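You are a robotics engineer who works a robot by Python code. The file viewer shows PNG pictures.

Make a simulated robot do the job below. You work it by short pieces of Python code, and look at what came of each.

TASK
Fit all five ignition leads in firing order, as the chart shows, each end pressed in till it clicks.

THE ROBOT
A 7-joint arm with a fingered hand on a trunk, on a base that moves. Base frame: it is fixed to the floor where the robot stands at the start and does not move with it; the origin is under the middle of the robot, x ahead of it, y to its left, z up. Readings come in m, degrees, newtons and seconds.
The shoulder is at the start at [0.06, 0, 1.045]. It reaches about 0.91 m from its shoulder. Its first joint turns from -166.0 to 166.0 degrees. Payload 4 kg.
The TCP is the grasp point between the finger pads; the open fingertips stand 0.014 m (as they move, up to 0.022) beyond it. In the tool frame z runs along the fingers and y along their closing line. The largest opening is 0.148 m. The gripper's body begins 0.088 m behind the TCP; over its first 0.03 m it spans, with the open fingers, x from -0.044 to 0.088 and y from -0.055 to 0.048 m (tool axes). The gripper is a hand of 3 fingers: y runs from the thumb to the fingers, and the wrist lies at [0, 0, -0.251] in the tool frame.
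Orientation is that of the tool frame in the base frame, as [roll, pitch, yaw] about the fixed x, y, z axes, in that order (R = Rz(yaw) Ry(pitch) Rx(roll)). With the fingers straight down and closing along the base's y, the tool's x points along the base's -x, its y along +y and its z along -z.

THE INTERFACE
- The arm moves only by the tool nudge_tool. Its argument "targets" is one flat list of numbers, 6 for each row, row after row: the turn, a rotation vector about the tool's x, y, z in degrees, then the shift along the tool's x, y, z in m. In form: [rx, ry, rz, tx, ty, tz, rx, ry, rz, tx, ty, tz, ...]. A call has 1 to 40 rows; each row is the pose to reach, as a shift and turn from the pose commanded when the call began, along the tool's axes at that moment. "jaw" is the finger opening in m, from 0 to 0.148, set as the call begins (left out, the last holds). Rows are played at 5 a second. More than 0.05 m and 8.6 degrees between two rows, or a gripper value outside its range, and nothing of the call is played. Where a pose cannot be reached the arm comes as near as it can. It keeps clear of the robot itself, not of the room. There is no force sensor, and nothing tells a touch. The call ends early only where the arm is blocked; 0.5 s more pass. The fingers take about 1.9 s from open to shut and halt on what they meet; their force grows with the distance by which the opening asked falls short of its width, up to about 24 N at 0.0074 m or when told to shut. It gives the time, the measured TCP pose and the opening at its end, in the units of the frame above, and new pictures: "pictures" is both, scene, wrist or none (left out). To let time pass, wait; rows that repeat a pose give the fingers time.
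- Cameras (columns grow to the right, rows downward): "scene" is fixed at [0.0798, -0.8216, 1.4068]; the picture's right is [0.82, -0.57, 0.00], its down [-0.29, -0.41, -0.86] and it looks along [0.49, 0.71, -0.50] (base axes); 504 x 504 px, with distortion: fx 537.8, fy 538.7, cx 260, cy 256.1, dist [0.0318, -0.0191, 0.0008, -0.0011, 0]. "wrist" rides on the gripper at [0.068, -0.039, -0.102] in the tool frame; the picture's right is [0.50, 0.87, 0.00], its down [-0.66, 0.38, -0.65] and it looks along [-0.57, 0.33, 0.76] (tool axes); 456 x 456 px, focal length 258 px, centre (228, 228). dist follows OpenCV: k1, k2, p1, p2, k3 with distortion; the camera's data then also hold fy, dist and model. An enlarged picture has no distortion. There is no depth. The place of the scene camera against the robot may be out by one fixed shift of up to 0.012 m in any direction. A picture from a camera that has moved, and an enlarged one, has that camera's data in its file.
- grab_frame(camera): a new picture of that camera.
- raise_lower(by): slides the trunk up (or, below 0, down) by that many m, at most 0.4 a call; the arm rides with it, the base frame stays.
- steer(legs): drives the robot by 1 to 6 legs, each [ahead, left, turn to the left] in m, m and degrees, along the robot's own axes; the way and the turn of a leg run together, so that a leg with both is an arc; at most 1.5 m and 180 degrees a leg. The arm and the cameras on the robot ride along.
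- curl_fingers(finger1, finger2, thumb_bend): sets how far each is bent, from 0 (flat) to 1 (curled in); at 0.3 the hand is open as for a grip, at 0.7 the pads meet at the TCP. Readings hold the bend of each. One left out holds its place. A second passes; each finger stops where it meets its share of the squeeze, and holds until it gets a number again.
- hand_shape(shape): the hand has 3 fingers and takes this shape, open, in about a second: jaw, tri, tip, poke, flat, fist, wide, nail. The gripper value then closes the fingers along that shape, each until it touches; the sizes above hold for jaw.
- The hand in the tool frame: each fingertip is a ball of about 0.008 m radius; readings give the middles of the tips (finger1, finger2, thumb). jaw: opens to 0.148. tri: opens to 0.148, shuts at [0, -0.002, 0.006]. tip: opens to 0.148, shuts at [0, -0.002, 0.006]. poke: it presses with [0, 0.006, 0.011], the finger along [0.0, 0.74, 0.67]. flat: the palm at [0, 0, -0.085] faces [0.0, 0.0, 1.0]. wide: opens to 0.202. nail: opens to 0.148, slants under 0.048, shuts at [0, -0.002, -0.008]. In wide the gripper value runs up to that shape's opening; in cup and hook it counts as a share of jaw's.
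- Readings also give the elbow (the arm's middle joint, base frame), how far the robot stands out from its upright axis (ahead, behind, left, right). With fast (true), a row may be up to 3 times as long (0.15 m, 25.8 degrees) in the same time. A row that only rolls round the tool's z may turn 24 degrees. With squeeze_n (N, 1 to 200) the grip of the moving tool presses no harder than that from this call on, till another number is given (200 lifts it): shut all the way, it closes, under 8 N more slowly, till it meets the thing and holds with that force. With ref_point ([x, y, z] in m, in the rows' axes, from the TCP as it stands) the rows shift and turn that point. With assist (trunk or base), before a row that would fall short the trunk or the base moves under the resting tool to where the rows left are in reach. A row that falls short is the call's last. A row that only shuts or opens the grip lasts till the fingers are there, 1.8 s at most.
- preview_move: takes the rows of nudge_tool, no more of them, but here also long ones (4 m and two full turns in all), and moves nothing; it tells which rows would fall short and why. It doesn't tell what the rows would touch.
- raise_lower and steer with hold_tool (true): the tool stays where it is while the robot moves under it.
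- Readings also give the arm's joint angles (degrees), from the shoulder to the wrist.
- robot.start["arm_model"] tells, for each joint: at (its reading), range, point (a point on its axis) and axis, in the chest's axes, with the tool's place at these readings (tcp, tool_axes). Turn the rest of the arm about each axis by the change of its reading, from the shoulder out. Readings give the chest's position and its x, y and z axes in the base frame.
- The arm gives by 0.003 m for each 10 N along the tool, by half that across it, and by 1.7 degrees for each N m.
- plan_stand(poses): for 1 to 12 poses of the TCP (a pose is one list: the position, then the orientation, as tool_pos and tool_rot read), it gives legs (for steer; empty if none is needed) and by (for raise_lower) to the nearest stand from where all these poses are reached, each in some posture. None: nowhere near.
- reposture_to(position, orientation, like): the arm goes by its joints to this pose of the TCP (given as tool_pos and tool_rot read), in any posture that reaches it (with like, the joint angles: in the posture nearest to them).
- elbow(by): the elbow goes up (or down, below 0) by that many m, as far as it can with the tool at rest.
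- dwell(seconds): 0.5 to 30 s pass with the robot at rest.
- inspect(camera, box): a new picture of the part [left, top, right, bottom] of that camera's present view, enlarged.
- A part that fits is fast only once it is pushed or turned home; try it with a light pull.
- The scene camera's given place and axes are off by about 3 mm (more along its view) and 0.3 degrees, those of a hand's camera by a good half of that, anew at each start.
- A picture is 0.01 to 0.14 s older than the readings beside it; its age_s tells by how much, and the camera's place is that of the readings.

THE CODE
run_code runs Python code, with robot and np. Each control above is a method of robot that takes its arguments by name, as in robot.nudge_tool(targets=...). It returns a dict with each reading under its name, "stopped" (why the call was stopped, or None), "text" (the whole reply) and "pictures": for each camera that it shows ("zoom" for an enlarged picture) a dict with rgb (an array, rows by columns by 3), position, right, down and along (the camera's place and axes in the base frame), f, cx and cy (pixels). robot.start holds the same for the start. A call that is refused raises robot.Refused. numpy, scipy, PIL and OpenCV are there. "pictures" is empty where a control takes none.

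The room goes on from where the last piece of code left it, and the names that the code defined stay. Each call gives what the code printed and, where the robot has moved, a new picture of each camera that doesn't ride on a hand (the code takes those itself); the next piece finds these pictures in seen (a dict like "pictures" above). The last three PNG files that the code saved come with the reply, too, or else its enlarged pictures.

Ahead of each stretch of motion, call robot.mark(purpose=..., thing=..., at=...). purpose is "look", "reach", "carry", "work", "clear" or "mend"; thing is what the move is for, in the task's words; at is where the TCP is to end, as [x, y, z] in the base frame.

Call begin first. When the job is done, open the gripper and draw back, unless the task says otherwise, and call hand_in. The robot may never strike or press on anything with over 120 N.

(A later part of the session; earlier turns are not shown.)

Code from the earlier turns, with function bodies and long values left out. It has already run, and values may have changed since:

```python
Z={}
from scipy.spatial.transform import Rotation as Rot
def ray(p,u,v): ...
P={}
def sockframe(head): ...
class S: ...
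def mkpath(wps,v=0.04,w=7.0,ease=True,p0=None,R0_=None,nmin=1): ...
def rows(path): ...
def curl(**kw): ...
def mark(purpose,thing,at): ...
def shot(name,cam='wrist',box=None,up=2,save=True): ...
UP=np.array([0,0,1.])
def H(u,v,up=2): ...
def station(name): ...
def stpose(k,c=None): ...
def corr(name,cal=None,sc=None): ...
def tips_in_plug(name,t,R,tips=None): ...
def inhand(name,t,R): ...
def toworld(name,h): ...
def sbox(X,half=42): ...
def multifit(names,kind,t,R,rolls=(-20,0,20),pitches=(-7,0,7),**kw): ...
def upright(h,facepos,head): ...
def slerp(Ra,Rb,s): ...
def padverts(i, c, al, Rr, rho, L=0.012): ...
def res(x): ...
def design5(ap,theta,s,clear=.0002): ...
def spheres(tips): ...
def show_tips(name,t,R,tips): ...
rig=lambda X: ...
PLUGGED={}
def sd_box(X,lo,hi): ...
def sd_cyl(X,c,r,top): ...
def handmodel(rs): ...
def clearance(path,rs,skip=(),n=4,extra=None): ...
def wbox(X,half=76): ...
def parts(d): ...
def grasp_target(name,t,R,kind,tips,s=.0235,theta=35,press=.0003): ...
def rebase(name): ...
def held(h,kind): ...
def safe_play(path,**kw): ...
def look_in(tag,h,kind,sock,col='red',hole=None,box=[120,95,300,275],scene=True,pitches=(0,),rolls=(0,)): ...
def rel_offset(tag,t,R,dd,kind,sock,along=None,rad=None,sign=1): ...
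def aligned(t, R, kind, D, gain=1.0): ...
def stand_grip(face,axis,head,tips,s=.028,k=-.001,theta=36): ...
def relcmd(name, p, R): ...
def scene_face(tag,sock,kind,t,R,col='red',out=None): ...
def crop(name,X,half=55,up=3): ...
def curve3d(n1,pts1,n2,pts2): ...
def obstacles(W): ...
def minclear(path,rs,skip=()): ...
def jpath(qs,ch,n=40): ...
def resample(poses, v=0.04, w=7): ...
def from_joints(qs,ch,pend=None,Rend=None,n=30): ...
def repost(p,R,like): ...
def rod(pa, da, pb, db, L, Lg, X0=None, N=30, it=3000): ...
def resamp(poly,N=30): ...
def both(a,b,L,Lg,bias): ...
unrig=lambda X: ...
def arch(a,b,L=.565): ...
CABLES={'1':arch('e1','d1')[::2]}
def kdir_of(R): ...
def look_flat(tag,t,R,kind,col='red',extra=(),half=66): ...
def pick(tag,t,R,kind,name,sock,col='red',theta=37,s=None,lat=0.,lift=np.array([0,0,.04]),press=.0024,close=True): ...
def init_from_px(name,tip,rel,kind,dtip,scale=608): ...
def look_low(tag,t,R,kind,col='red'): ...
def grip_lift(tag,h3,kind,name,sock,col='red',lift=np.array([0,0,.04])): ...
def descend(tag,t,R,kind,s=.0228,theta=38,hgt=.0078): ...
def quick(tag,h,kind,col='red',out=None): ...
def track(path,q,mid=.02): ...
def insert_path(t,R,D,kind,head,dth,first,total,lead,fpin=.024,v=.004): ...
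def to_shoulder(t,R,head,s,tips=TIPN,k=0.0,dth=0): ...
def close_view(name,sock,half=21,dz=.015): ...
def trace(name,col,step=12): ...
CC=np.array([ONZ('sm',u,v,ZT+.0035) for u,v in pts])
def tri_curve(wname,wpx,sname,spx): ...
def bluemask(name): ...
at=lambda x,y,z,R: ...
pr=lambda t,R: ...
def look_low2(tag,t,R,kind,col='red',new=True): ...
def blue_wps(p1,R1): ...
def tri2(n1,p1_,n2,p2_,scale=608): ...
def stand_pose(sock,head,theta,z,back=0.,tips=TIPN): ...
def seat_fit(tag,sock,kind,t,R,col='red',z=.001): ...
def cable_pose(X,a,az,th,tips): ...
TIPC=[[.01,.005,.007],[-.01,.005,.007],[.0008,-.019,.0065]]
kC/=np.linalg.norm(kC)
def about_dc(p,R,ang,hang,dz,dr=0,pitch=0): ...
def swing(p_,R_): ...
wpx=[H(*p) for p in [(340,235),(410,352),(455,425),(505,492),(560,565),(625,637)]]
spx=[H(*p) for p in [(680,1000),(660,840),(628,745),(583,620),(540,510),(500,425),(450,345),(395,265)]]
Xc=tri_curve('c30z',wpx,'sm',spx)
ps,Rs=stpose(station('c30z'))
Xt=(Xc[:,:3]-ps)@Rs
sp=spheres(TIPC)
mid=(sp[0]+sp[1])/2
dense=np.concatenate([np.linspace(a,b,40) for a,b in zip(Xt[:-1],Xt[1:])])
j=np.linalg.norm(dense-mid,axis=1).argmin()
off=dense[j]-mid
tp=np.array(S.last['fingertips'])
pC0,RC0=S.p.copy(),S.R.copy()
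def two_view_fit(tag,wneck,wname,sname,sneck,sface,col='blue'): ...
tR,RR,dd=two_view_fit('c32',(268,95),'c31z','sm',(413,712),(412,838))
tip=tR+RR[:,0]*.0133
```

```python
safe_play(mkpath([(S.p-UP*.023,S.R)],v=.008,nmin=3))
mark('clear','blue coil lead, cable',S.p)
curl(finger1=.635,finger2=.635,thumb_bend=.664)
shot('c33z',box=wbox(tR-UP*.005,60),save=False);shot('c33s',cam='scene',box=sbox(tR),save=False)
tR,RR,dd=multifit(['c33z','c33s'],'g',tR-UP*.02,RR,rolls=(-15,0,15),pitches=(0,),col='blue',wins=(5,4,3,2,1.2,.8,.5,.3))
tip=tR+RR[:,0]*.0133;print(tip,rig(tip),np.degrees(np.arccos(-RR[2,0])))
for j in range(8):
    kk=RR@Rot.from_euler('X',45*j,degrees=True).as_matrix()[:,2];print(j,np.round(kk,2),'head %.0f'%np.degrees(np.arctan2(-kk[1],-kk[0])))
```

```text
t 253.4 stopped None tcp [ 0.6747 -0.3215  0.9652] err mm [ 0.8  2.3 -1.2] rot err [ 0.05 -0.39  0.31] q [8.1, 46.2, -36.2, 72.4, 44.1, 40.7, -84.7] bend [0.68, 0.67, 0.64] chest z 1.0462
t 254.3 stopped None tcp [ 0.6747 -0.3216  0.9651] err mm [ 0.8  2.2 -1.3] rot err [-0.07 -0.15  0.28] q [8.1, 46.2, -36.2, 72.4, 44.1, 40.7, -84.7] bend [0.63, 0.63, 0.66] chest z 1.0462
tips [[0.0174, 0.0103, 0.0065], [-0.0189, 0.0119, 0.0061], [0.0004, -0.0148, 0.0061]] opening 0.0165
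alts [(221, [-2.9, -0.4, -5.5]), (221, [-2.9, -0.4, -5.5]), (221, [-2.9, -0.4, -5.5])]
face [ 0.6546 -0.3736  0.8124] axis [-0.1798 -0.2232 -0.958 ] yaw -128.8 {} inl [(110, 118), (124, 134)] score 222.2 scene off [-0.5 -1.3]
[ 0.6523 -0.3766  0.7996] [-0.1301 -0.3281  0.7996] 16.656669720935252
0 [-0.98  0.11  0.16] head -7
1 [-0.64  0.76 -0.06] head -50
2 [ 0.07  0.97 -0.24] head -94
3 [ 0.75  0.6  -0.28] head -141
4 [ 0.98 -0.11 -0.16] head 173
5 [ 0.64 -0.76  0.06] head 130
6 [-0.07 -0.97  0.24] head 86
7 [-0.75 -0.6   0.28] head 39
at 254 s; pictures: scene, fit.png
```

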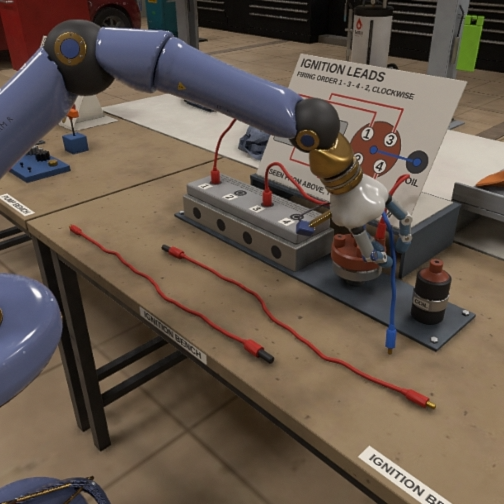

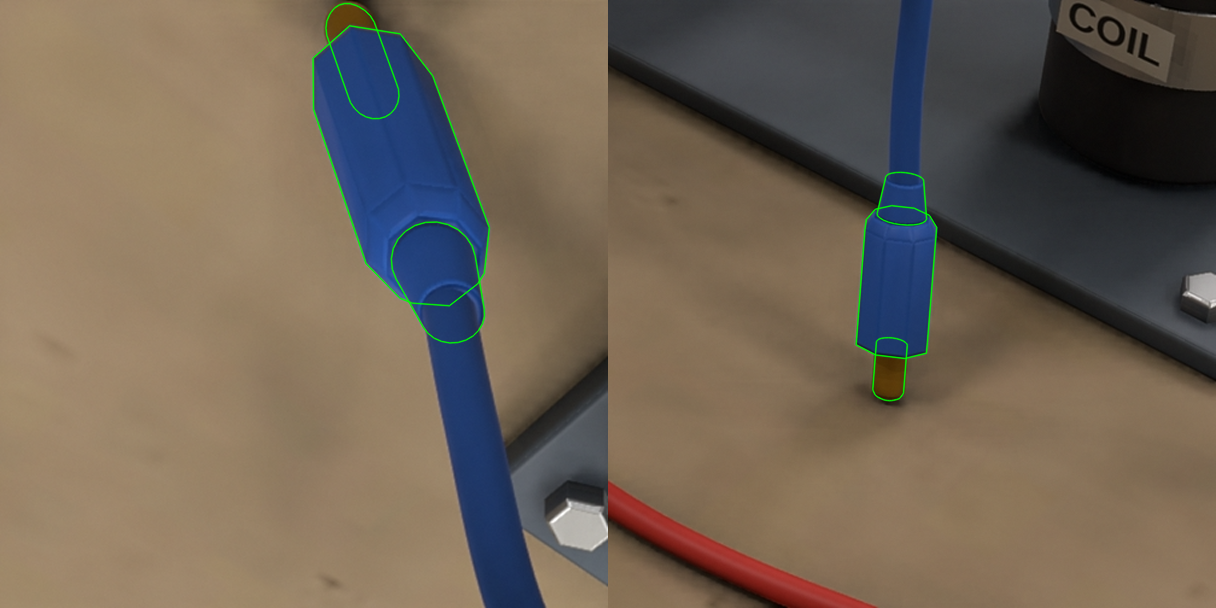

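```python
TIPG=[[0.0133,0.005,0.004],[-0.0133,0.005,0.004],[0.0004,-0.0148,0.006]]
def free_grasp(t,R,s,k,theta,tips=TIPG):
    Rg=R@design5(.009,theta,s)['R'];sp=spheres(tips);return t+R@np.array([-s,0,k])-Rg@((sp[0]+sp[1])/2),Rg
pg,Rg=free_grasp(tR,RR,.024,-.0005,39)
kk=RR[:,2]
path=mkpath([(S.p+np.array([-.03,-.004,-.004]),S.R),(pg+kk*.035+UP*.06,slerp(S.R,Rg,.7)),(pg+kk*.024+UP*.004,Rg)],v=.022,w=6)
CABLES['C']=CC;CABLES['blue']=np.array([P['dc']+UP*.04,P['dc']+np.array([-.005,-.015,.08]),[.715,-.25,1.015],[.695,-.29,.995],[.683,-.322,.96],[.67,-.35,.9],tR-RR[:,0]*.045])
print(robot.preview_move(targets=rows(path+[(pg,Rg)]))['text'][:100]);print(np.round(track(path,np.array(S.last['joint angles']))[-1]));clearance(path+[(pg,Rg)],[.021,.021,.015],n=4)
mark('reach','blue coil lead, free end',pg)
safe_play(path)
shot('c34z',box=wbox(tR-RR[:,0]*.012,60),save=False);shot('c34s',cam='scene',box=sbox(tR+UP*.015),save=False)
tR,RR,dd=multifit(['c34z','c34s'],'g',tR,RR,rolls=(-15,0,15),pitches=(0,),col='blue',wins=(4,3,2,1.2,.8,.5,.3))
print(RR[:,2]);show_tips('c34z',tR,RR,S.last['fingertips'])
```

```text
every row is in reach
fingertips at the last pose, as now bent (base frame): [[0.664, -0.349, 0.831]
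[ 17.  51. -28.  84.  60.  25. -78.   0.]
clearance [('cable blue', np.float64(3.4), 'f2.0', 0), ('bench', np.float64(12.0), 'f3.0', 10), ('cable C', np.float64(29.1), 'f3.0', 9), ('plate', np.float64(37.3), 'f1.0', 10)]
t 256.8 stopped None tcp [ 0.6287 -0.3632  0.8433] err mm [ 2.   1.6 -0.2] rot err [ 0.35 -0.07  0.06] q [15.9, 51.4, -28.4, 83.8, 60.9, 25.9, -78.5] bend [0.63, 0.63, 0.66] chest z 1.0448
alts [(86, [28.4, -4.6, 3.7]), (86, [-16.5, -5.7, 1.6]), (32, [48.8, -0.9, -5.4])]
face [ 0.6509 -0.3777  0.8172] axis [-0.2563 -0.2327 -0.9382] yaw -137.8 {} inl [(42, 49), (28, 29)] score 62.3 scene off [0.1 0. ]
[-0.7838  0.6181  0.0608]
pad centres in plug frame mm [[-25.4, -12.2, 27.8], [-24.8, 21.2, 6.1], [-5.2, 14.5, 35.2]]
at 257 s; pictures: scene, fit.png
```

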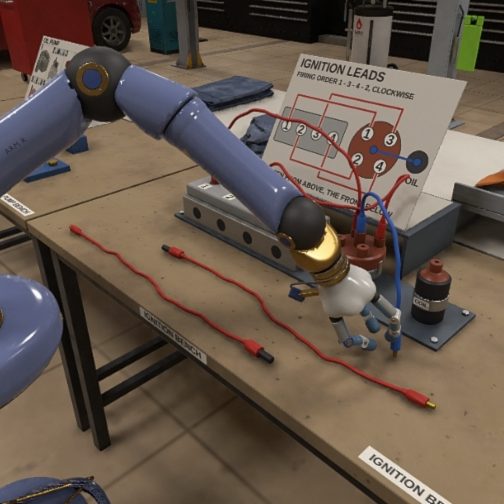

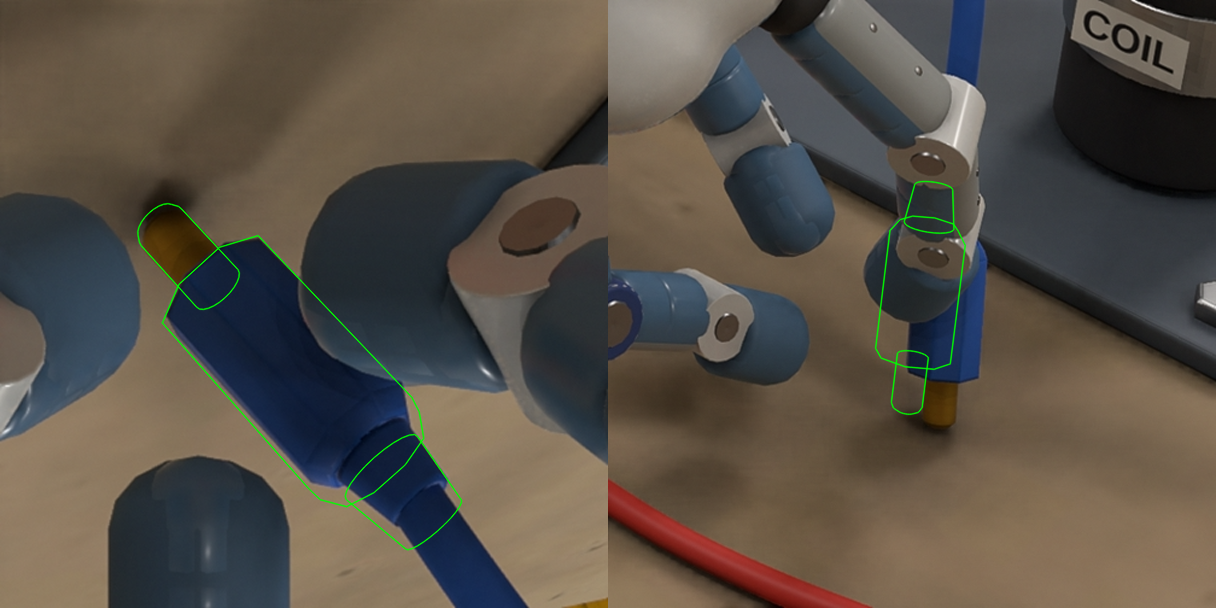

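```python
a,r1=tri2('c34z',(165,228),'c34s',(938-608,420));print(a,r1)
k=Z['c34z']['rgb'].shape[0]/608;c_,d_=ray(corr('c34z'),422*k,502*k);bb=d_@(a-c_);disc=bb*bb-((a-c_)@(a-c_)-.051**2);b=c_+d_*(bb-np.sqrt(max(disc,0)));ax=(a-b)/np.linalg.norm(a-b);print(ax)
R0_=Rot.from_rotvec(np.cross(-UP,ax)).as_matrix()@sockframe(-7)
tR,RR,dd=multifit(['c34z','c34s'],'g',a-ax*.0115,R0_,rolls=(-15,0,15),pitches=(0,),col='blue',wins=(2,1.2,.8,.5,.3))
shot('c35z',box=wbox(tR-RR[:,0]*.012,60),save=False);shot('c35s',cam='scene',box=sbox(tR+UP*.015),save=False)
tR,RR,dd=multifit(['c35z','c35s'],'g',tR,RR,rolls=(0,),pitches=(0,),col='blue',wins=(3,2,1.2,.8,.5,.3))
print(RR[:,2]);show_tips('c35z',tR,RR,S.last['fingertips'])
```

```text
[ 0.6534 -0.3856  0.8023] [0.0003]
[-0.2573 -0.243  -0.9353]
alts [(166, [-7.2, 1.8, 2.2]), (164, [-6.6, 1.8, 2.1]), (151, [35.8, 2.6, 1.4])]
face [ 0.6568 -0.3838  0.8126] axis [-0.2228 -0.2767 -0.9348] yaw -128.8 {} inl [(95, 114), (82, 92)] score 165.7 scene off [-1.2 -1.2]
alts [(169, [-0.1, 0.0, 0.0])]
face [ 0.6568 -0.3838  0.8126] axis [-0.2221 -0.2774 -0.9347] yaw -128.7 {} inl [(95, 115), (83, 93)] score 168.8 scene off [-1.2 -1.2]
[-0.9743  0.0256  0.2239]
pad centres in plug frame mm [[-31.7, -30.2, 20.7], [-29.5, 9.4, 23.8], [-11.6, -14.5, 43.5]]
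at 257 s; pictures: fit.png
```

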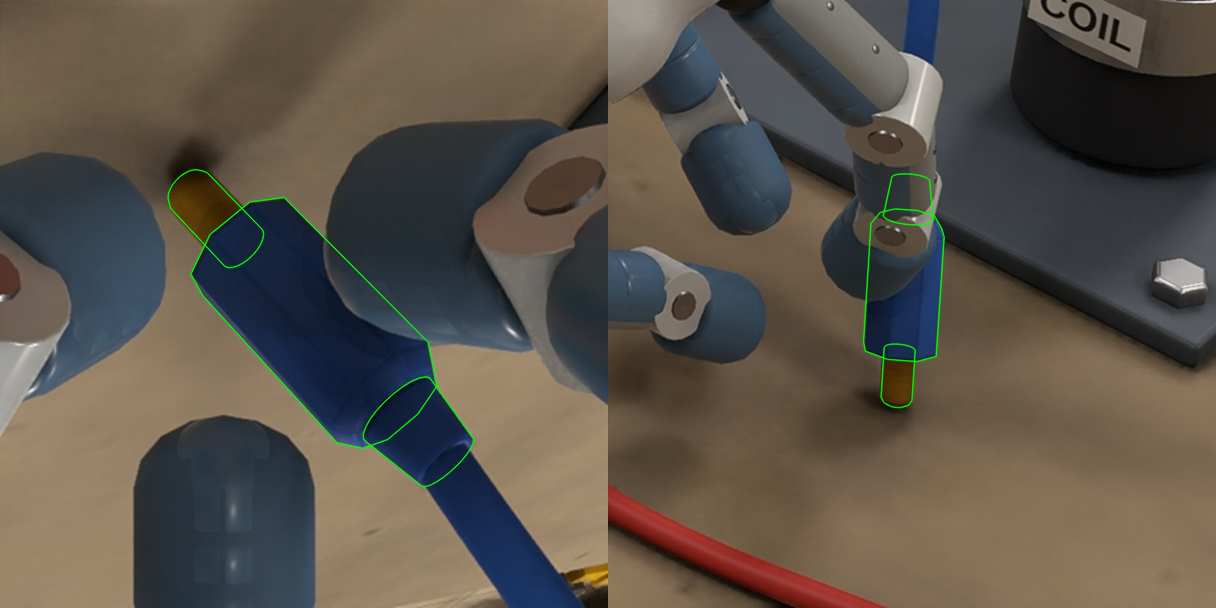

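```python
pg,Rg=free_grasp(tR,RR,.0235,0,39,tips=S.last['fingertips']);pc,Rc=relcmd('c35z',pg,Rg)
safe_play(mkpath([(pc+RR[:,2]*.014,Rc),(pc,Rc)],v=.007,w=4))
tR,RR,hR,T=look_low2('c36',tR,RR,'g',col='blue')
```

```text
t 258.5 stopped None tcp [ 0.6475 -0.3766  0.8341] err mm [ 0.4  1.9 -1.6] rot err [ 0.35 -0.01  0.11] q [15.9, 57.7, -31.8, 73.1, 54.6, 32.5, -75.1] bend [0.63, 0.63, 0.66] chest z 1.0448
[94, 94, 94, 94, 94, 94, 94, 94, 94, 94, 94, 68]
face [ 0.6577 -0.3838  0.8122] axis [-0.2362 -0.2666 -0.9344] yaw -131.5 {} inl [(94, 109)] score 93.8 scene off [0. 0.]
pad centres in plug frame mm [[-22.4, -19.9, 2.6], [-23.2, 20.0, 1.4], [-4.3, -0.3, 24.1]]
pad heights over bench [28.0806 39.2343] plug centre 25.8769930537327 roll 15.5
at 259 s; pictures: scene, fit.png
```

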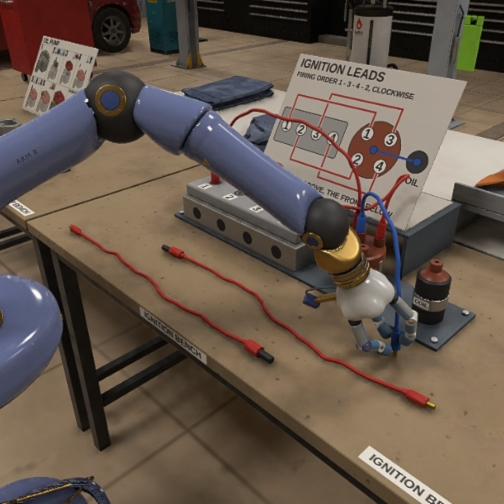

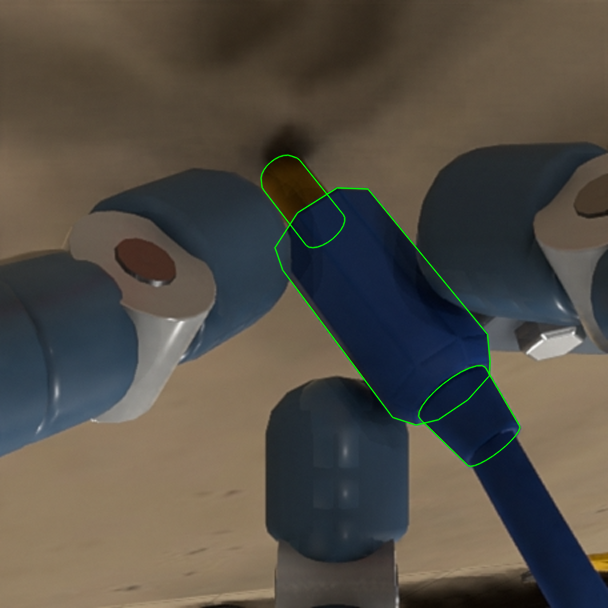

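```python
safe_play([(S.p-RR[:,2]*.0028-RR[:,0]*.0005,S.R)]*2)
curl(finger1=.9,finger2=.9)
hR,T,sc=quick('c37z',(hR[0]+hR[1][:,2]*.003,hR[1]),'g',col='blue',out='fit')
qn=np.array(S.last['joint angles'])
for HEAD in (-15,-22):
    p1,R1=upright(hR,P['coil']+UP*(.0133+.008),HEAD);print(p1)
    def coil_wps(p1,R1): return [(np.array([.668,-.372,.90]),slerp(S.R,R1,.35)),(np.array([.715,-.35,.975]),slerp(S.R,R1,.85)),(p1+np.array([-.018,.003,.009]),R1),(p1,R1)]
    path=mkpath(coil_wps(p1,R1),v=.022,w=5)
    print(len(path),robot.preview_move(targets=rows(path+[(p1-UP*.035,R1)]))['text'][:160]);print(np.round(track(path,qn)[::3]))
    clearance(path,[.015,.015,.015],extra=held(hR,'g'),n=4,skip=('cable blue',))
```

```text
t 259.0 stopped None tcp [ 0.6496 -0.3763  0.835 ] err mm [-0.4  2.2 -0.5] rot err [0.24 0.08 0.28] q [15.8, 58.1, -32.0, 72.4, 54.4, 32.7, -74.6] bend [0.63, 0.63, 0.66] chest z 1.0448
t 260.1 stopped None tcp [ 0.6493 -0.3764  0.8348] err mm [-0.7  2.1 -0.7] rot err [0.24 0.08 0.18] q [15.8, 58.1, -32.0, 72.4, 54.5, 32.6, -74.6] bend [0.68, 0.68, 0.65] chest z 1.0448
tips [[0.0129, 0.0035, 0.003], [-0.0131, 0.0034, 0.003], [-0.0002, -0.0159, 0.0058]] opening 0.0086
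c37z score 50 pads [[-23.7, -12.6, -4.9], [-23.6, 11.5, 2.2], [-6.4, -6.2, 17.0]] theta 35.7 yaw -0.5
[ 0.7703 -0.344   0.9666]
12 every row is in reach
fingertips at the last pose, as now bent (base frame): [[0.779, -0.331, 0.931], [0.772, -0.356, 0.931], [0.762, -0.34, 0.917]]
[[ 16.  58. -33.  72.  54.  34. -73.   0.]
 [ 15.  55. -36.  67.  53.  41. -62.   0.]
 [ 14.  54. -38.  60.  52.  48. -49.   0.]
 [ 16.  62. -39.  42.  53.  53. -32.   0.]]
clearance [('coil', np.float64(8.0), 'held', 11), ('bench', np.float64(10.4), 'held', 0), ('coilbody', np.float64(30.6), 'held', 11), ('cable C', np.float64(45.6), 'f3.1', 0)]
[ 0.7707 -0.3433  0.9666]
12 every row is in reach
fingertips at the last pose, as now bent (base frame): [[0.781, -0.332, 0.931], [0.771, -0.356, 0.931], [0.762, -0.338, 0.917]]
[[ 15.  58. -33.  72.  54.  34. -72.   0.]
 [ 13.  55. -37.  68.  53.  40. -59.   0.]
 [ 11.  54. -41.  61.  52.  46. -43.   0.]
 [ 12.  62. -44.  44.  52.  51. -24.   0.]]
clearance [('coil', np.float64(8.0), 'held', 11), ('bench', np.float64(10.4), 'held', 0), ('coilbody', np.float64(30.6), 'held', 11), ('cable C', np.float64(45.7), 'f3.1', 0)]
at 260 s; pictures: scene, fit.png
```

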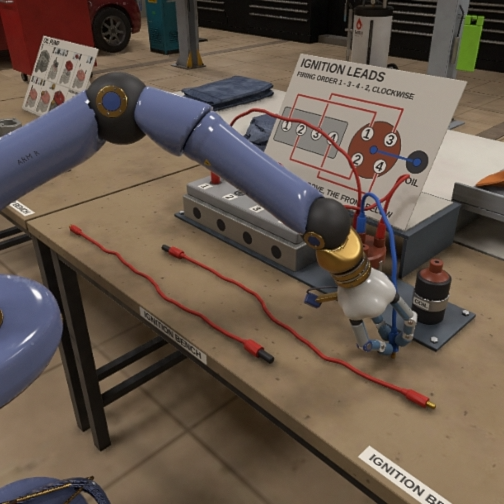

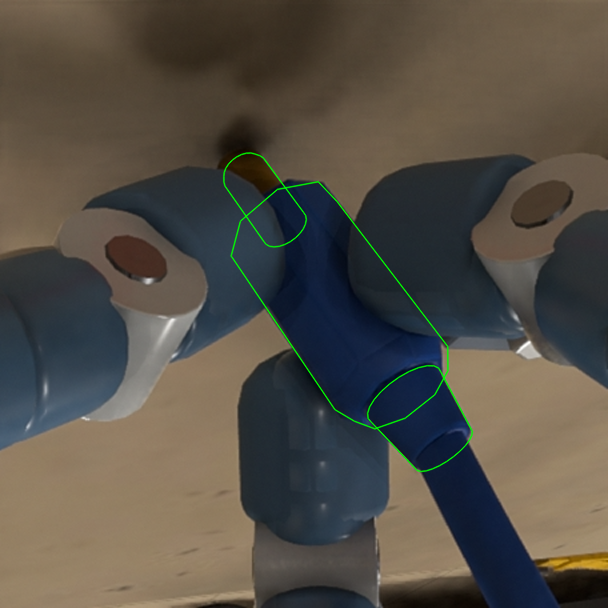

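```python
t,R,dd=multifit(['c37z'],'g',*toworld('c37z',hR),rolls=(-16,0,16),pitches=(0,),col='blue',wins=(1.5,.7,.4),out=None);hR=inhand('c37z',t,R)
print(np.round((spheres(S.last['fingertips'])-hR[0])@hR[1]*1000,1),np.degrees(np.arccos(hR[1][2,0])))
HEAD=-18;p1,R1=upright(hR,P['coil']+UP*(.0133+.007),HEAD)
mark('carry','blue coil lead, free end, to the coil',p1)
safe_play(mkpath(coil_wps(p1,R1),v=.022,w=5))
print(S.last['fingertips'])
t,R,hR,dd=look_in('c38',hR,'g','coil',col='blue',box=[140,115,292,267],pitches=(-6,0,6))
D=rel_offset('c38',t,R,dd,'g','coil')
print(np.round((spheres(S.last['fingertips'])-hR[0])@hR[1]*1000,1))
```

```text
alts [(72, [-27.6, -1.2, -1.7]), (70, [17.1, -1.6, -0.9]), (56, [7.7, -0.2, 0.1])]
face [ 0.6517 -0.3847  0.8127] axis [-0.1956 -0.2765 -0.9409] yaw -125.3 {} inl [(72, 80)] score 70.5 scene off [0. 0.]
[[-24.   -8.6 -10.3]
 [-24.1   9.4   7.2]
 [ -6.2 -12.6  11.8]] 37.46467010695491
t 263.5 stopped None tcp [ 0.7727 -0.3412  0.9673] err mm [2.  2.8 1.5] rot err [0.09 0.04 0.47] q [15.8, 65.3, -40.9, 36.5, 53.0, 51.4, -27.8] bend [0.69, 0.68, 0.65] chest z 1.0451
[[0.0129, 0.0035, 0.003], [-0.0131, 0.0034, 0.003], [-0.0001, -0.0146, 0.0051]]
alts [(141, [-2.6, 0.9, 1.5]), (141, [-2.6, 0.9, 1.5]), (141, [-2.6, 0.9, 1.5])]
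face [ 0.7783 -0.3443  0.9455] axis [ 0.0268 -0.0147 -0.9995] yaw -28.7 {} inl [(76, 85), (79, 93)] score 143.6 scene off [-1.4 -0.3]
in hand [-0.4 -8.2 21.7] [-0.004  -0.5834  0.8122] slid [-0.6 -0.3 -0.2] | tip-socket mm [1.8 2.4 9.5] face-socket [ 1.5  2.6 22.8] tilt deg [ 1.5 -0.8]
c38z socket [ 0.8 -0.6  0. ] 0.00426 90
c38s socket [-0. -0.  0.] 0.00413 91
relative mm [0.72 3.38 9.86] resid [0.]
[[-23.4  -7.2 -10.8]
 [-23.4  10.    7.4]
 [ -7.5 -12.2  10.9]]
at 263 s; pictures: scene, fit.png
```

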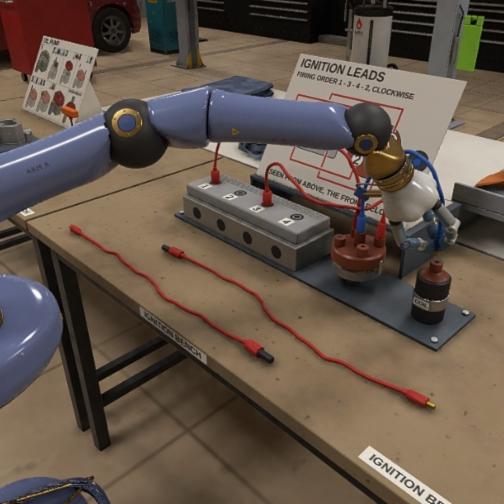

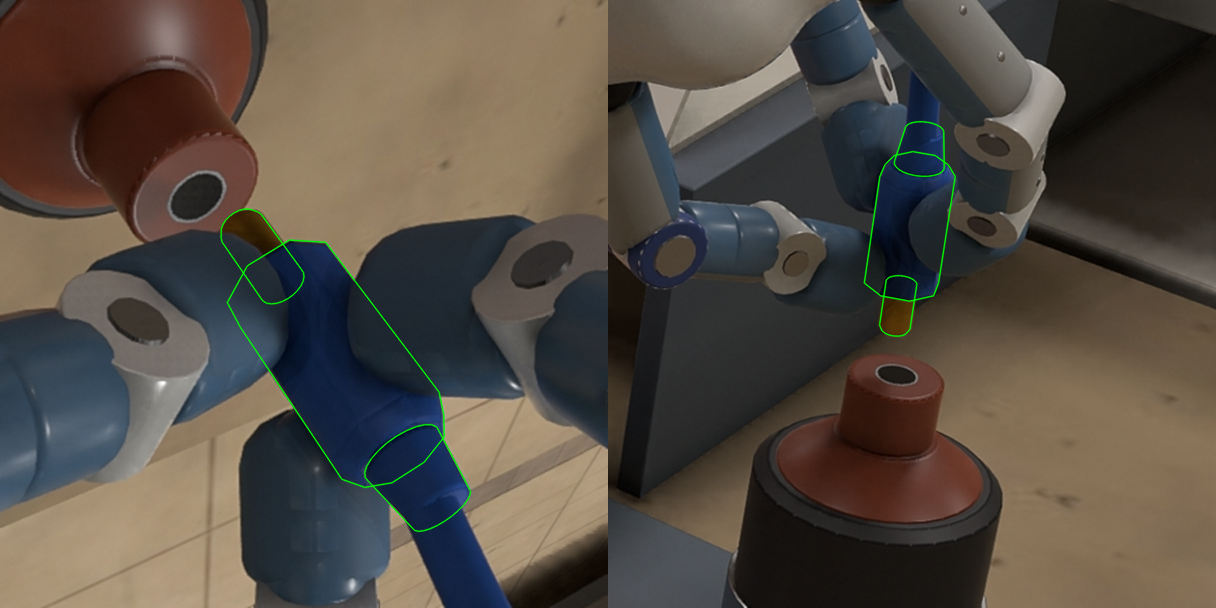

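```python
pa,Ra=aligned(t,R,'g',D,gain=.7)
mark('work','blue coil lead into the coil',pa-UP*(D[2]+.0133))
safe_play(mkpath([(pa-UP*(D[2]-.003),Ra)],v=.004,w=2,nmin=3))
t,R,hR,dd=look_in('c39',hR,'g','coil',col='blue',box=[140,115,292,267])
D=rel_offset('c39',t,R,dd,'g','coil')
if dd['score']>100 and np.linalg.norm(D[:2])<.003:
    safe_play(insert_path(t,R,D,'g',HEAD,3,.005,.0135,.0005,v=.003))
    t,R=seat_fit('c40','coil','g',t,R,'blue',z=.004)
```

```text
t 264.4 stopped None tcp [ 0.7706 -0.345   0.959 ] err mm [ 0.   2.7 -0. ] rot err [ 0.1  -0.18  0.06] q [17.6, 67.9, -41.3, 31.5, 52.4, 53.9, -25.0] bend [0.69, 0.68, 0.65] chest z 1.0451
face [ 0.7772 -0.3483  0.9374] axis [ 0.0108 -0.0013 -0.9999] yaw -7.1 {} inl [(80, 84), (77, 89)] score 141.2 scene off [-0.7 -1.1]
in hand [-0.4 -8.2 21.7] [-0.0015 -0.5841  0.8117] slid [-0. -0. -0.] | tip-socket mm [ 0.5 -1.4  1.5] face-socket [ 0.4 -1.4 14.8] tilt deg [ 0.6 -0.1]
c39z socket [-0.6  0.   0. ] 0.00423 61
c39s socket [ 0. -0.  0.] 0.00414 75
relative mm [ 0.4  -0.5   2.33] resid [0.08]
t 266.3 stopped None tcp [ 0.7721 -0.3454  0.9477] err mm [1.4 1.9 4.2] rot err [ 0.01 -0.46 -0.04] q [23.5, 74.4, -35.3, 14.3, 42.8, 61.3, -15.9] bend [0.69, 0.68, 0.66] chest z 1.0425
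alts [(129, [-1.9, -1.3, -0.6]), (126, [-1.9, -1.3, -0.6]), (126, [-1.8, -1.3, -0.6])]
face [ 0.7782 -0.3484  0.9277] axis [ 0.0047 -0.0374 -0.9993] yaw -82.9 {} inl [(74, 79), (28, 42)] score 99.4 scene off [-0.1 -0.2]
face-socket [ 1.3 -1.5  5. ] tilt [ 0.3 -2.1]
[[7.9, 11.6, 25.8], [-0.6, -14.3, 26.2], [-16.3, 5.3, 7.2]] [[0.0134, 0.0049, 0.0034], [-0.0133, 0.0057, 0.0029], [-0.0003, -0.0175, 0.0071]]
at 266 s; pictures: scene, fit.png
```

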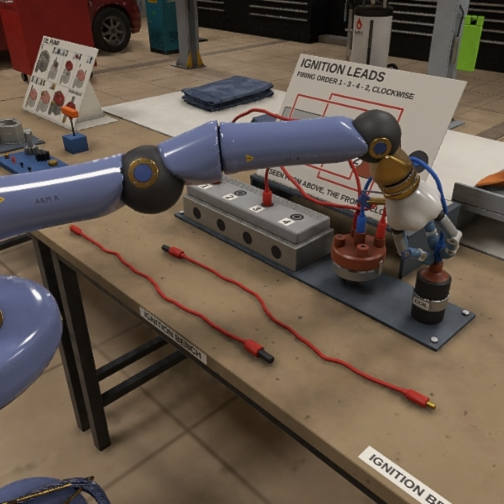

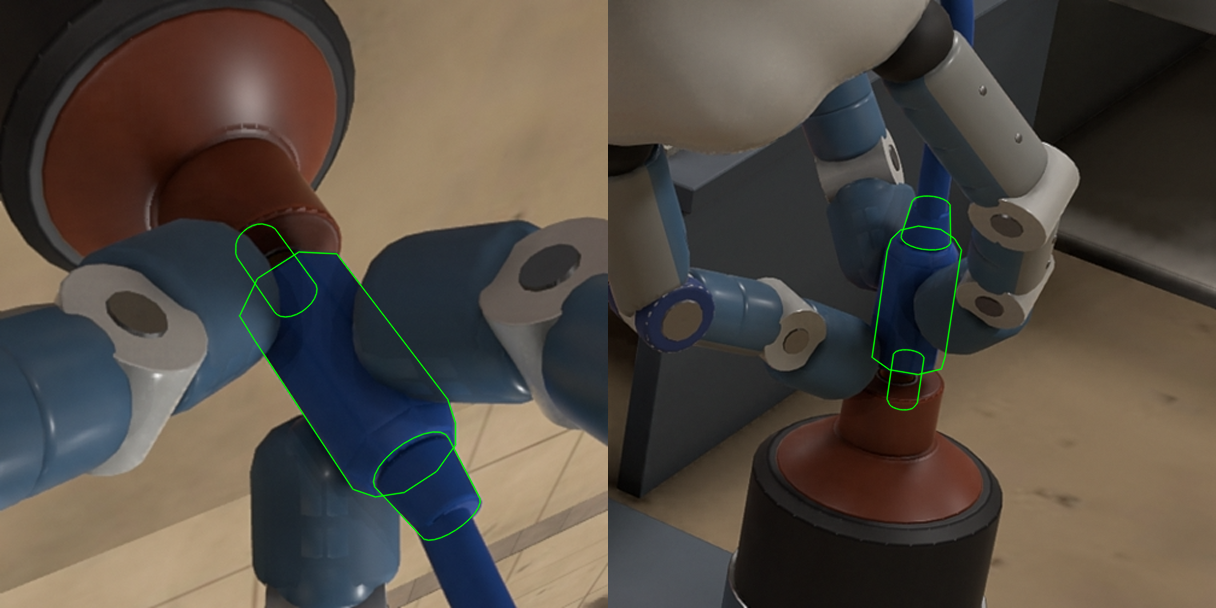

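```python
safe_play([(S.p+np.array([-.001,0,.0035]),S.R)]*2)
curl(finger1=.635,finger2=.635)
t,R=seat_fit('c41','coil','g',t,R,'blue',z=.005)
Rv=Rot.from_rotvec(np.cross(R[:,0],-UP)*.7).as_matrix()@R;tv=np.r_[(t[:2]+P['coil'][:2])/2,t[2]]
pc,Rc=to_shoulder(tv,Rv,HEAD,.032,k=.001,dth=-6);print(np.degrees(np.arccos(-Rc[2,2])),np.degrees(np.arccos(-S.R[2,2])))
```

```text
t 266.8 stopped None tcp [ 0.7704 -0.345   0.9476] err mm [0.7 2.3 0.6] rot err [ 0.22 -0.11  0.16] q [24.1, 75.2, -35.3, 12.5, 42.7, 62.3, -15.3] bend [0.69, 0.68, 0.66] chest z 1.0446
t 268.1 stopped None tcp [ 0.7704 -0.3455  0.9466] err mm [ 0.7  1.8 -0.4] rot err [0.16 0.01 0.17] q [24.1, 75.2, -35.3, 12.5, 42.7, 62.3, -15.3] bend [0.63, 0.63, 0.66] chest z 1.0447
tips [[0.0184, 0.0099, 0.0058], [-0.0199, 0.0111, 0.0064], [0.0, -0.0161, 0.0065]] opening 0.0171
alts [(169, [-1.1, 1.0, -1.2]), (169, [-1.1, 1.0, -1.2]), (169, [-1.0, 1.0, -1.3])]
face [ 0.7769 -0.3481  0.9273] axis [ 0.005   0.0153 -0.9999] yaw 72.0 {} inl [(98, 106), (81, 88)] score 165.4 scene off [-1.1 -0.3]
face-socket [ 0.1 -1.2  4.7] tilt [0.3 0.9]
[[11.9, 15.9, 24.5], [0.7, -22.9, 24.3], [-17.4, 4.9, 7.5]] [[0.0184, 0.0099, 0.0058], [-0.0199, 0.0111, 0.0064], [0.0, -0.0161, 0.0065]]
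move [-3.2  0.9 11.8] thumb rel face [-18.2   5.7  14.7]
39.26260551546402 33.262612922151106
at 268 s; pictures: scene, fit.png
```

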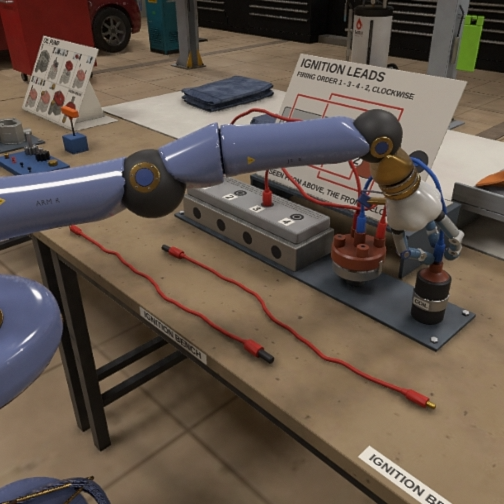

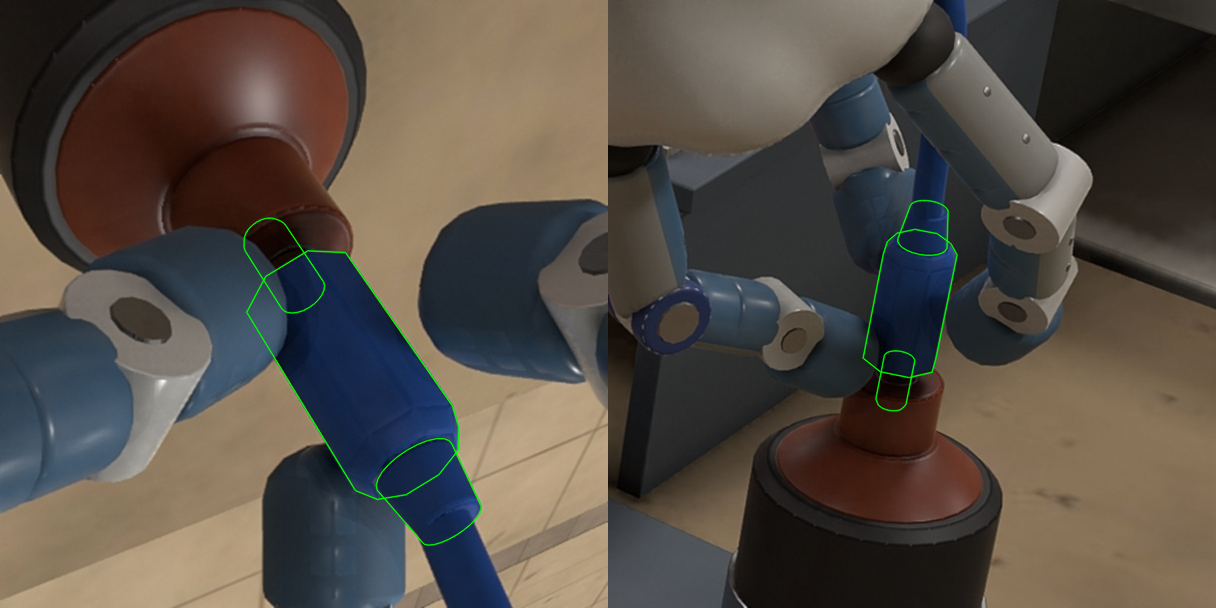

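```python
safe_play(mkpath([(pc,Rc)],v=.006,w=3,nmin=3))
curl(finger1=.9,finger2=.9)
t,R=seat_fit('c42','coil','g',t,R,'blue',z=.004)
def press(sock,kind,head,t,R,over,lead=.0008,gain=1.2,v=.003):
    fw=np.array([np.cos(np.radians(head)),np.sin(np.radians(head)),0]);cor=np.r_[R[:2,0]*.032*gain,0];gap=max(0,t[2]-P[sock][2])
    print('correction mm',np.round(cor*1000,1))
    return safe_play(mkpath([(S.p+cor*.8-UP*.003,S.R),(S.p+cor+fw*lead-UP*(gap+over),S.R)],v=v,ease=False))
mark('work','blue coil lead: press home in the coil',S.p-UP*.005)
press('coil','g',HEAD,t,R,.009)
t,R=seat_fit('c43','coil','g',t,R,'blue',z=.001)
close_view('cv','coil')
```

```text
t 269.3 stopped None tcp [ 0.7654 -0.3456  0.9601] err mm [-1.2  0.8  1.3] rot err [-0.09 -0.11  0.26] q [16.2, 61.9, -33.9, 44.0, 49.5, 44.6, -31.5] bend [0.63, 0.63, 0.66] chest z 1.0449
t 270.4 stopped None tcp [ 0.7693 -0.3443  0.9596] err mm [2.7 2.1 0.8] rot err [-0.19 -0.08  0.27] q [16.1, 61.9, -33.9, 43.9, 49.5, 44.6, -31.3] bend [0.7, 0.69, 0.65] chest z 1.0449
tips [[0.01, 0.0043, 0.0025], [-0.0125, 0.0051, 0.0031], [0.0002, -0.016, 0.0061]] opening 0.0073
alts [(101, [-4.0, 3.7, 3.5]), (101, [-3.9, 3.7, 3.5]), (101, [-3.8, 3.7, 3.4])]
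face [ 0.7766 -0.3471  0.9271] axis [ 0.0896 -0.0096 -0.9959] yaw -6.1 {} inl [(52, 59), (55, 58)] score 100.7 scene off [-0.5 -0.2]
face-socket [-0.3 -0.2  4.4] tilt [ 5.1 -0.6]
[[2.3, 10.7, 38.1], [-3.5, -12.2, 38.5], [-16.9, 5.5, 19.7]] [[0.01, 0.0043, 0.0025], [-0.0125, 0.0051, 0.0031], [0.0002, -0.016, 0.0061]]
correction mm [ 3.4 -0.4  0. ]
t 271.7 stopped None tcp [ 0.7694 -0.3455  0.9527] err mm [-1.4  1.5  7.3] rot err [-0.44 -0.22  0.37] q [16.4, 63.1, -33.6, 42.9, 49.5, 44.1, -31.2] bend [0.7, 0.69, 0.67] chest z 1.0464
alts [(94, [1.0, 0.8, -0.3]), (94, [1.1, 0.8, -0.3]), (94, [0.7, 0.8, -0.3])]
face [ 0.7762 -0.3478  0.9216] axis [ 0.0368  0.0073 -0.9993] yaw 11.2 {} inl [(50, 54), (55, 61)] score 100.4 scene off [-0.5 -0.2]
face-socket [-0.6 -0.9 -1. ] tilt [2.1 0.4]
[[2.5, 10.1, 31.9], [-4.1, -12.3, 32.2], [-15.3, 3.8, 13.4]] [[0.0107, 0.0045, 0.0019], [-0.0109, 0.006, 0.002], [-0.0001, -0.0144, 0.0066]]
at 272 s; pictures: scene, fit.png, cv.png
```

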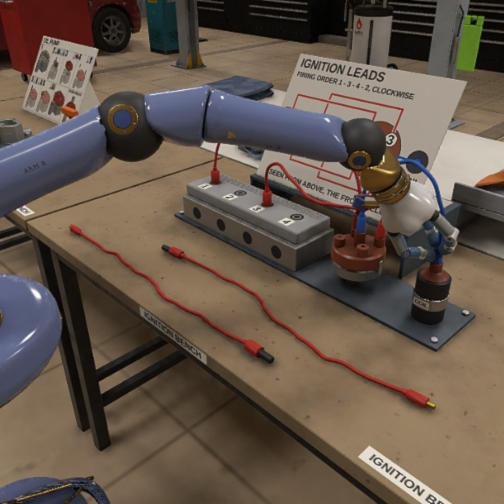

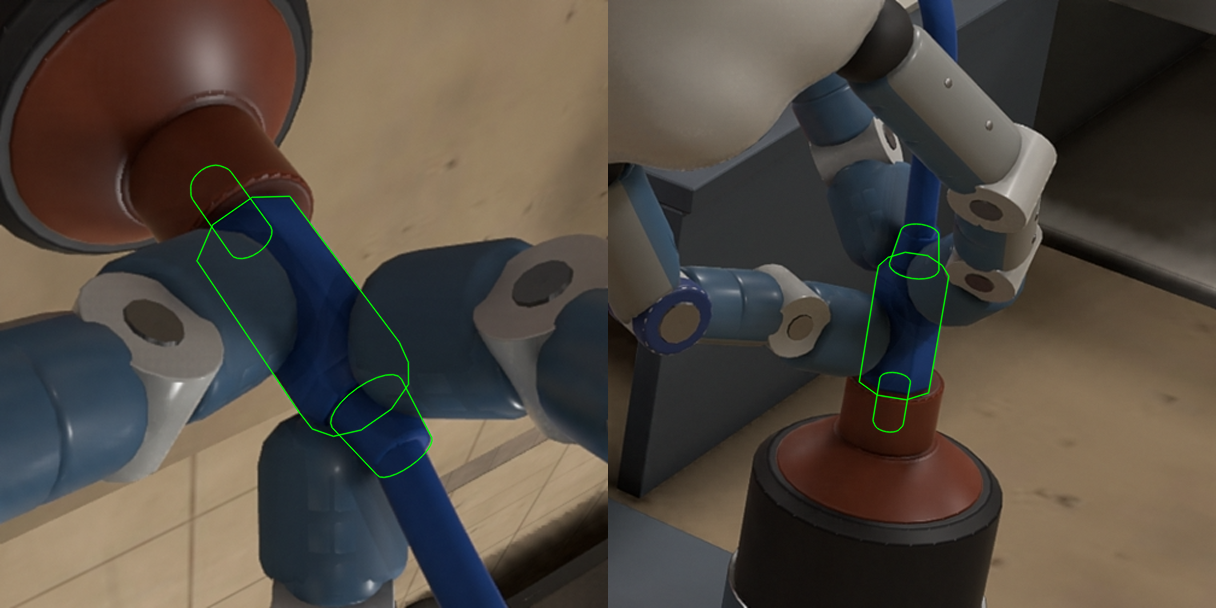

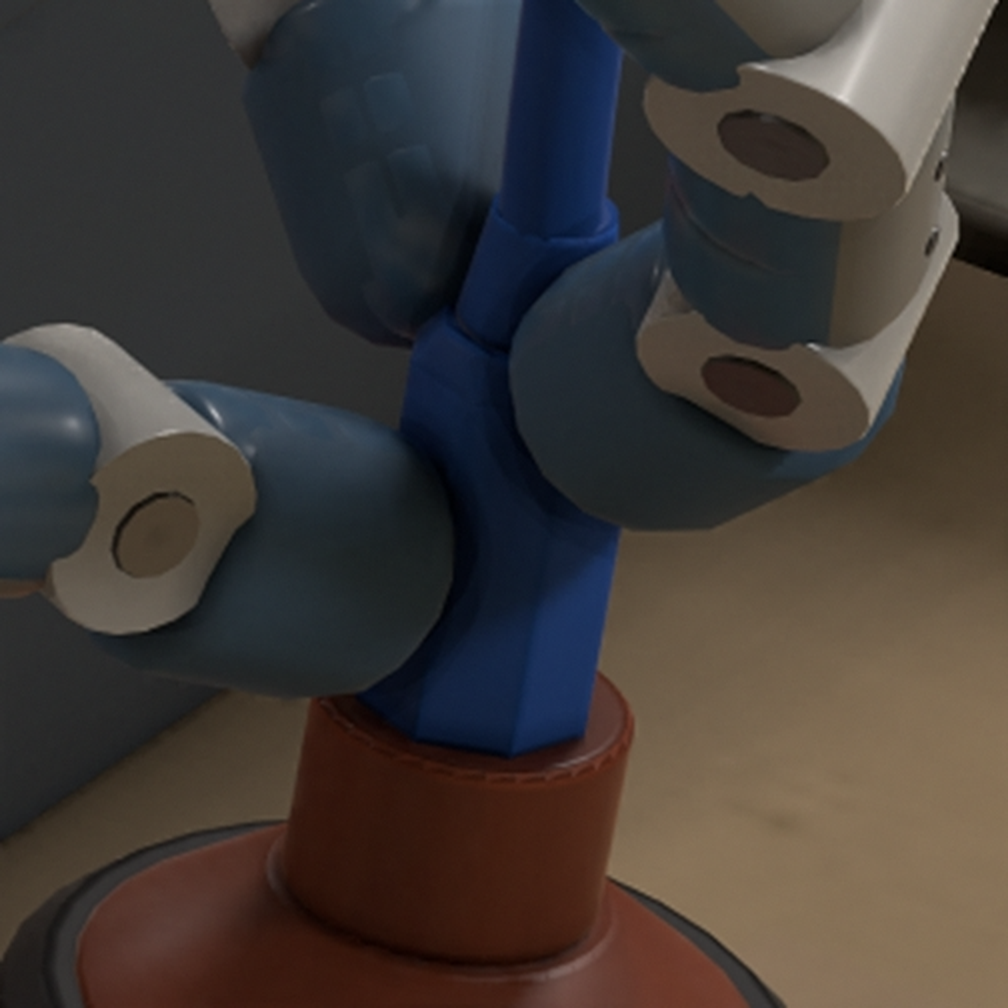

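```python
mark('work','blue coil lead: light pull at the coil',S.p+UP*.011)
safe_play(mkpath([(S.p+np.array([-.002,.0005,.0112]),S.R)],v=.005,ease=False))
t2,R2=scene_face('c44s','coil','g',t,R,col='blue');print(S.last['fingertips'])
PLUGGED['coil']='g'
shot('sb',cam='scene',box=[390,368,450,428])
shot('sc',cam='scene');shot('w',cam='wrist')
```

```text
t 272.8 stopped None tcp [ 0.7698 -0.3464  0.956 ] err mm [ 1.   0.1 -0.6] rot err [-0.07  0.3   0.46] q [16.6, 62.9, -33.8, 42.1, 48.9, 45.3, -30.4] bend [0.7, 0.7, 0.66] chest z 1.0451
c44s scene face height mm -0.23 score 51
[[0.0111, 0.0035, 0.002], [-0.0104, 0.0043, 0.0023], [0.0001, -0.0171, 0.0063]]
at 273 s; pictures: scene, sb.png, sc.png, w.png
```

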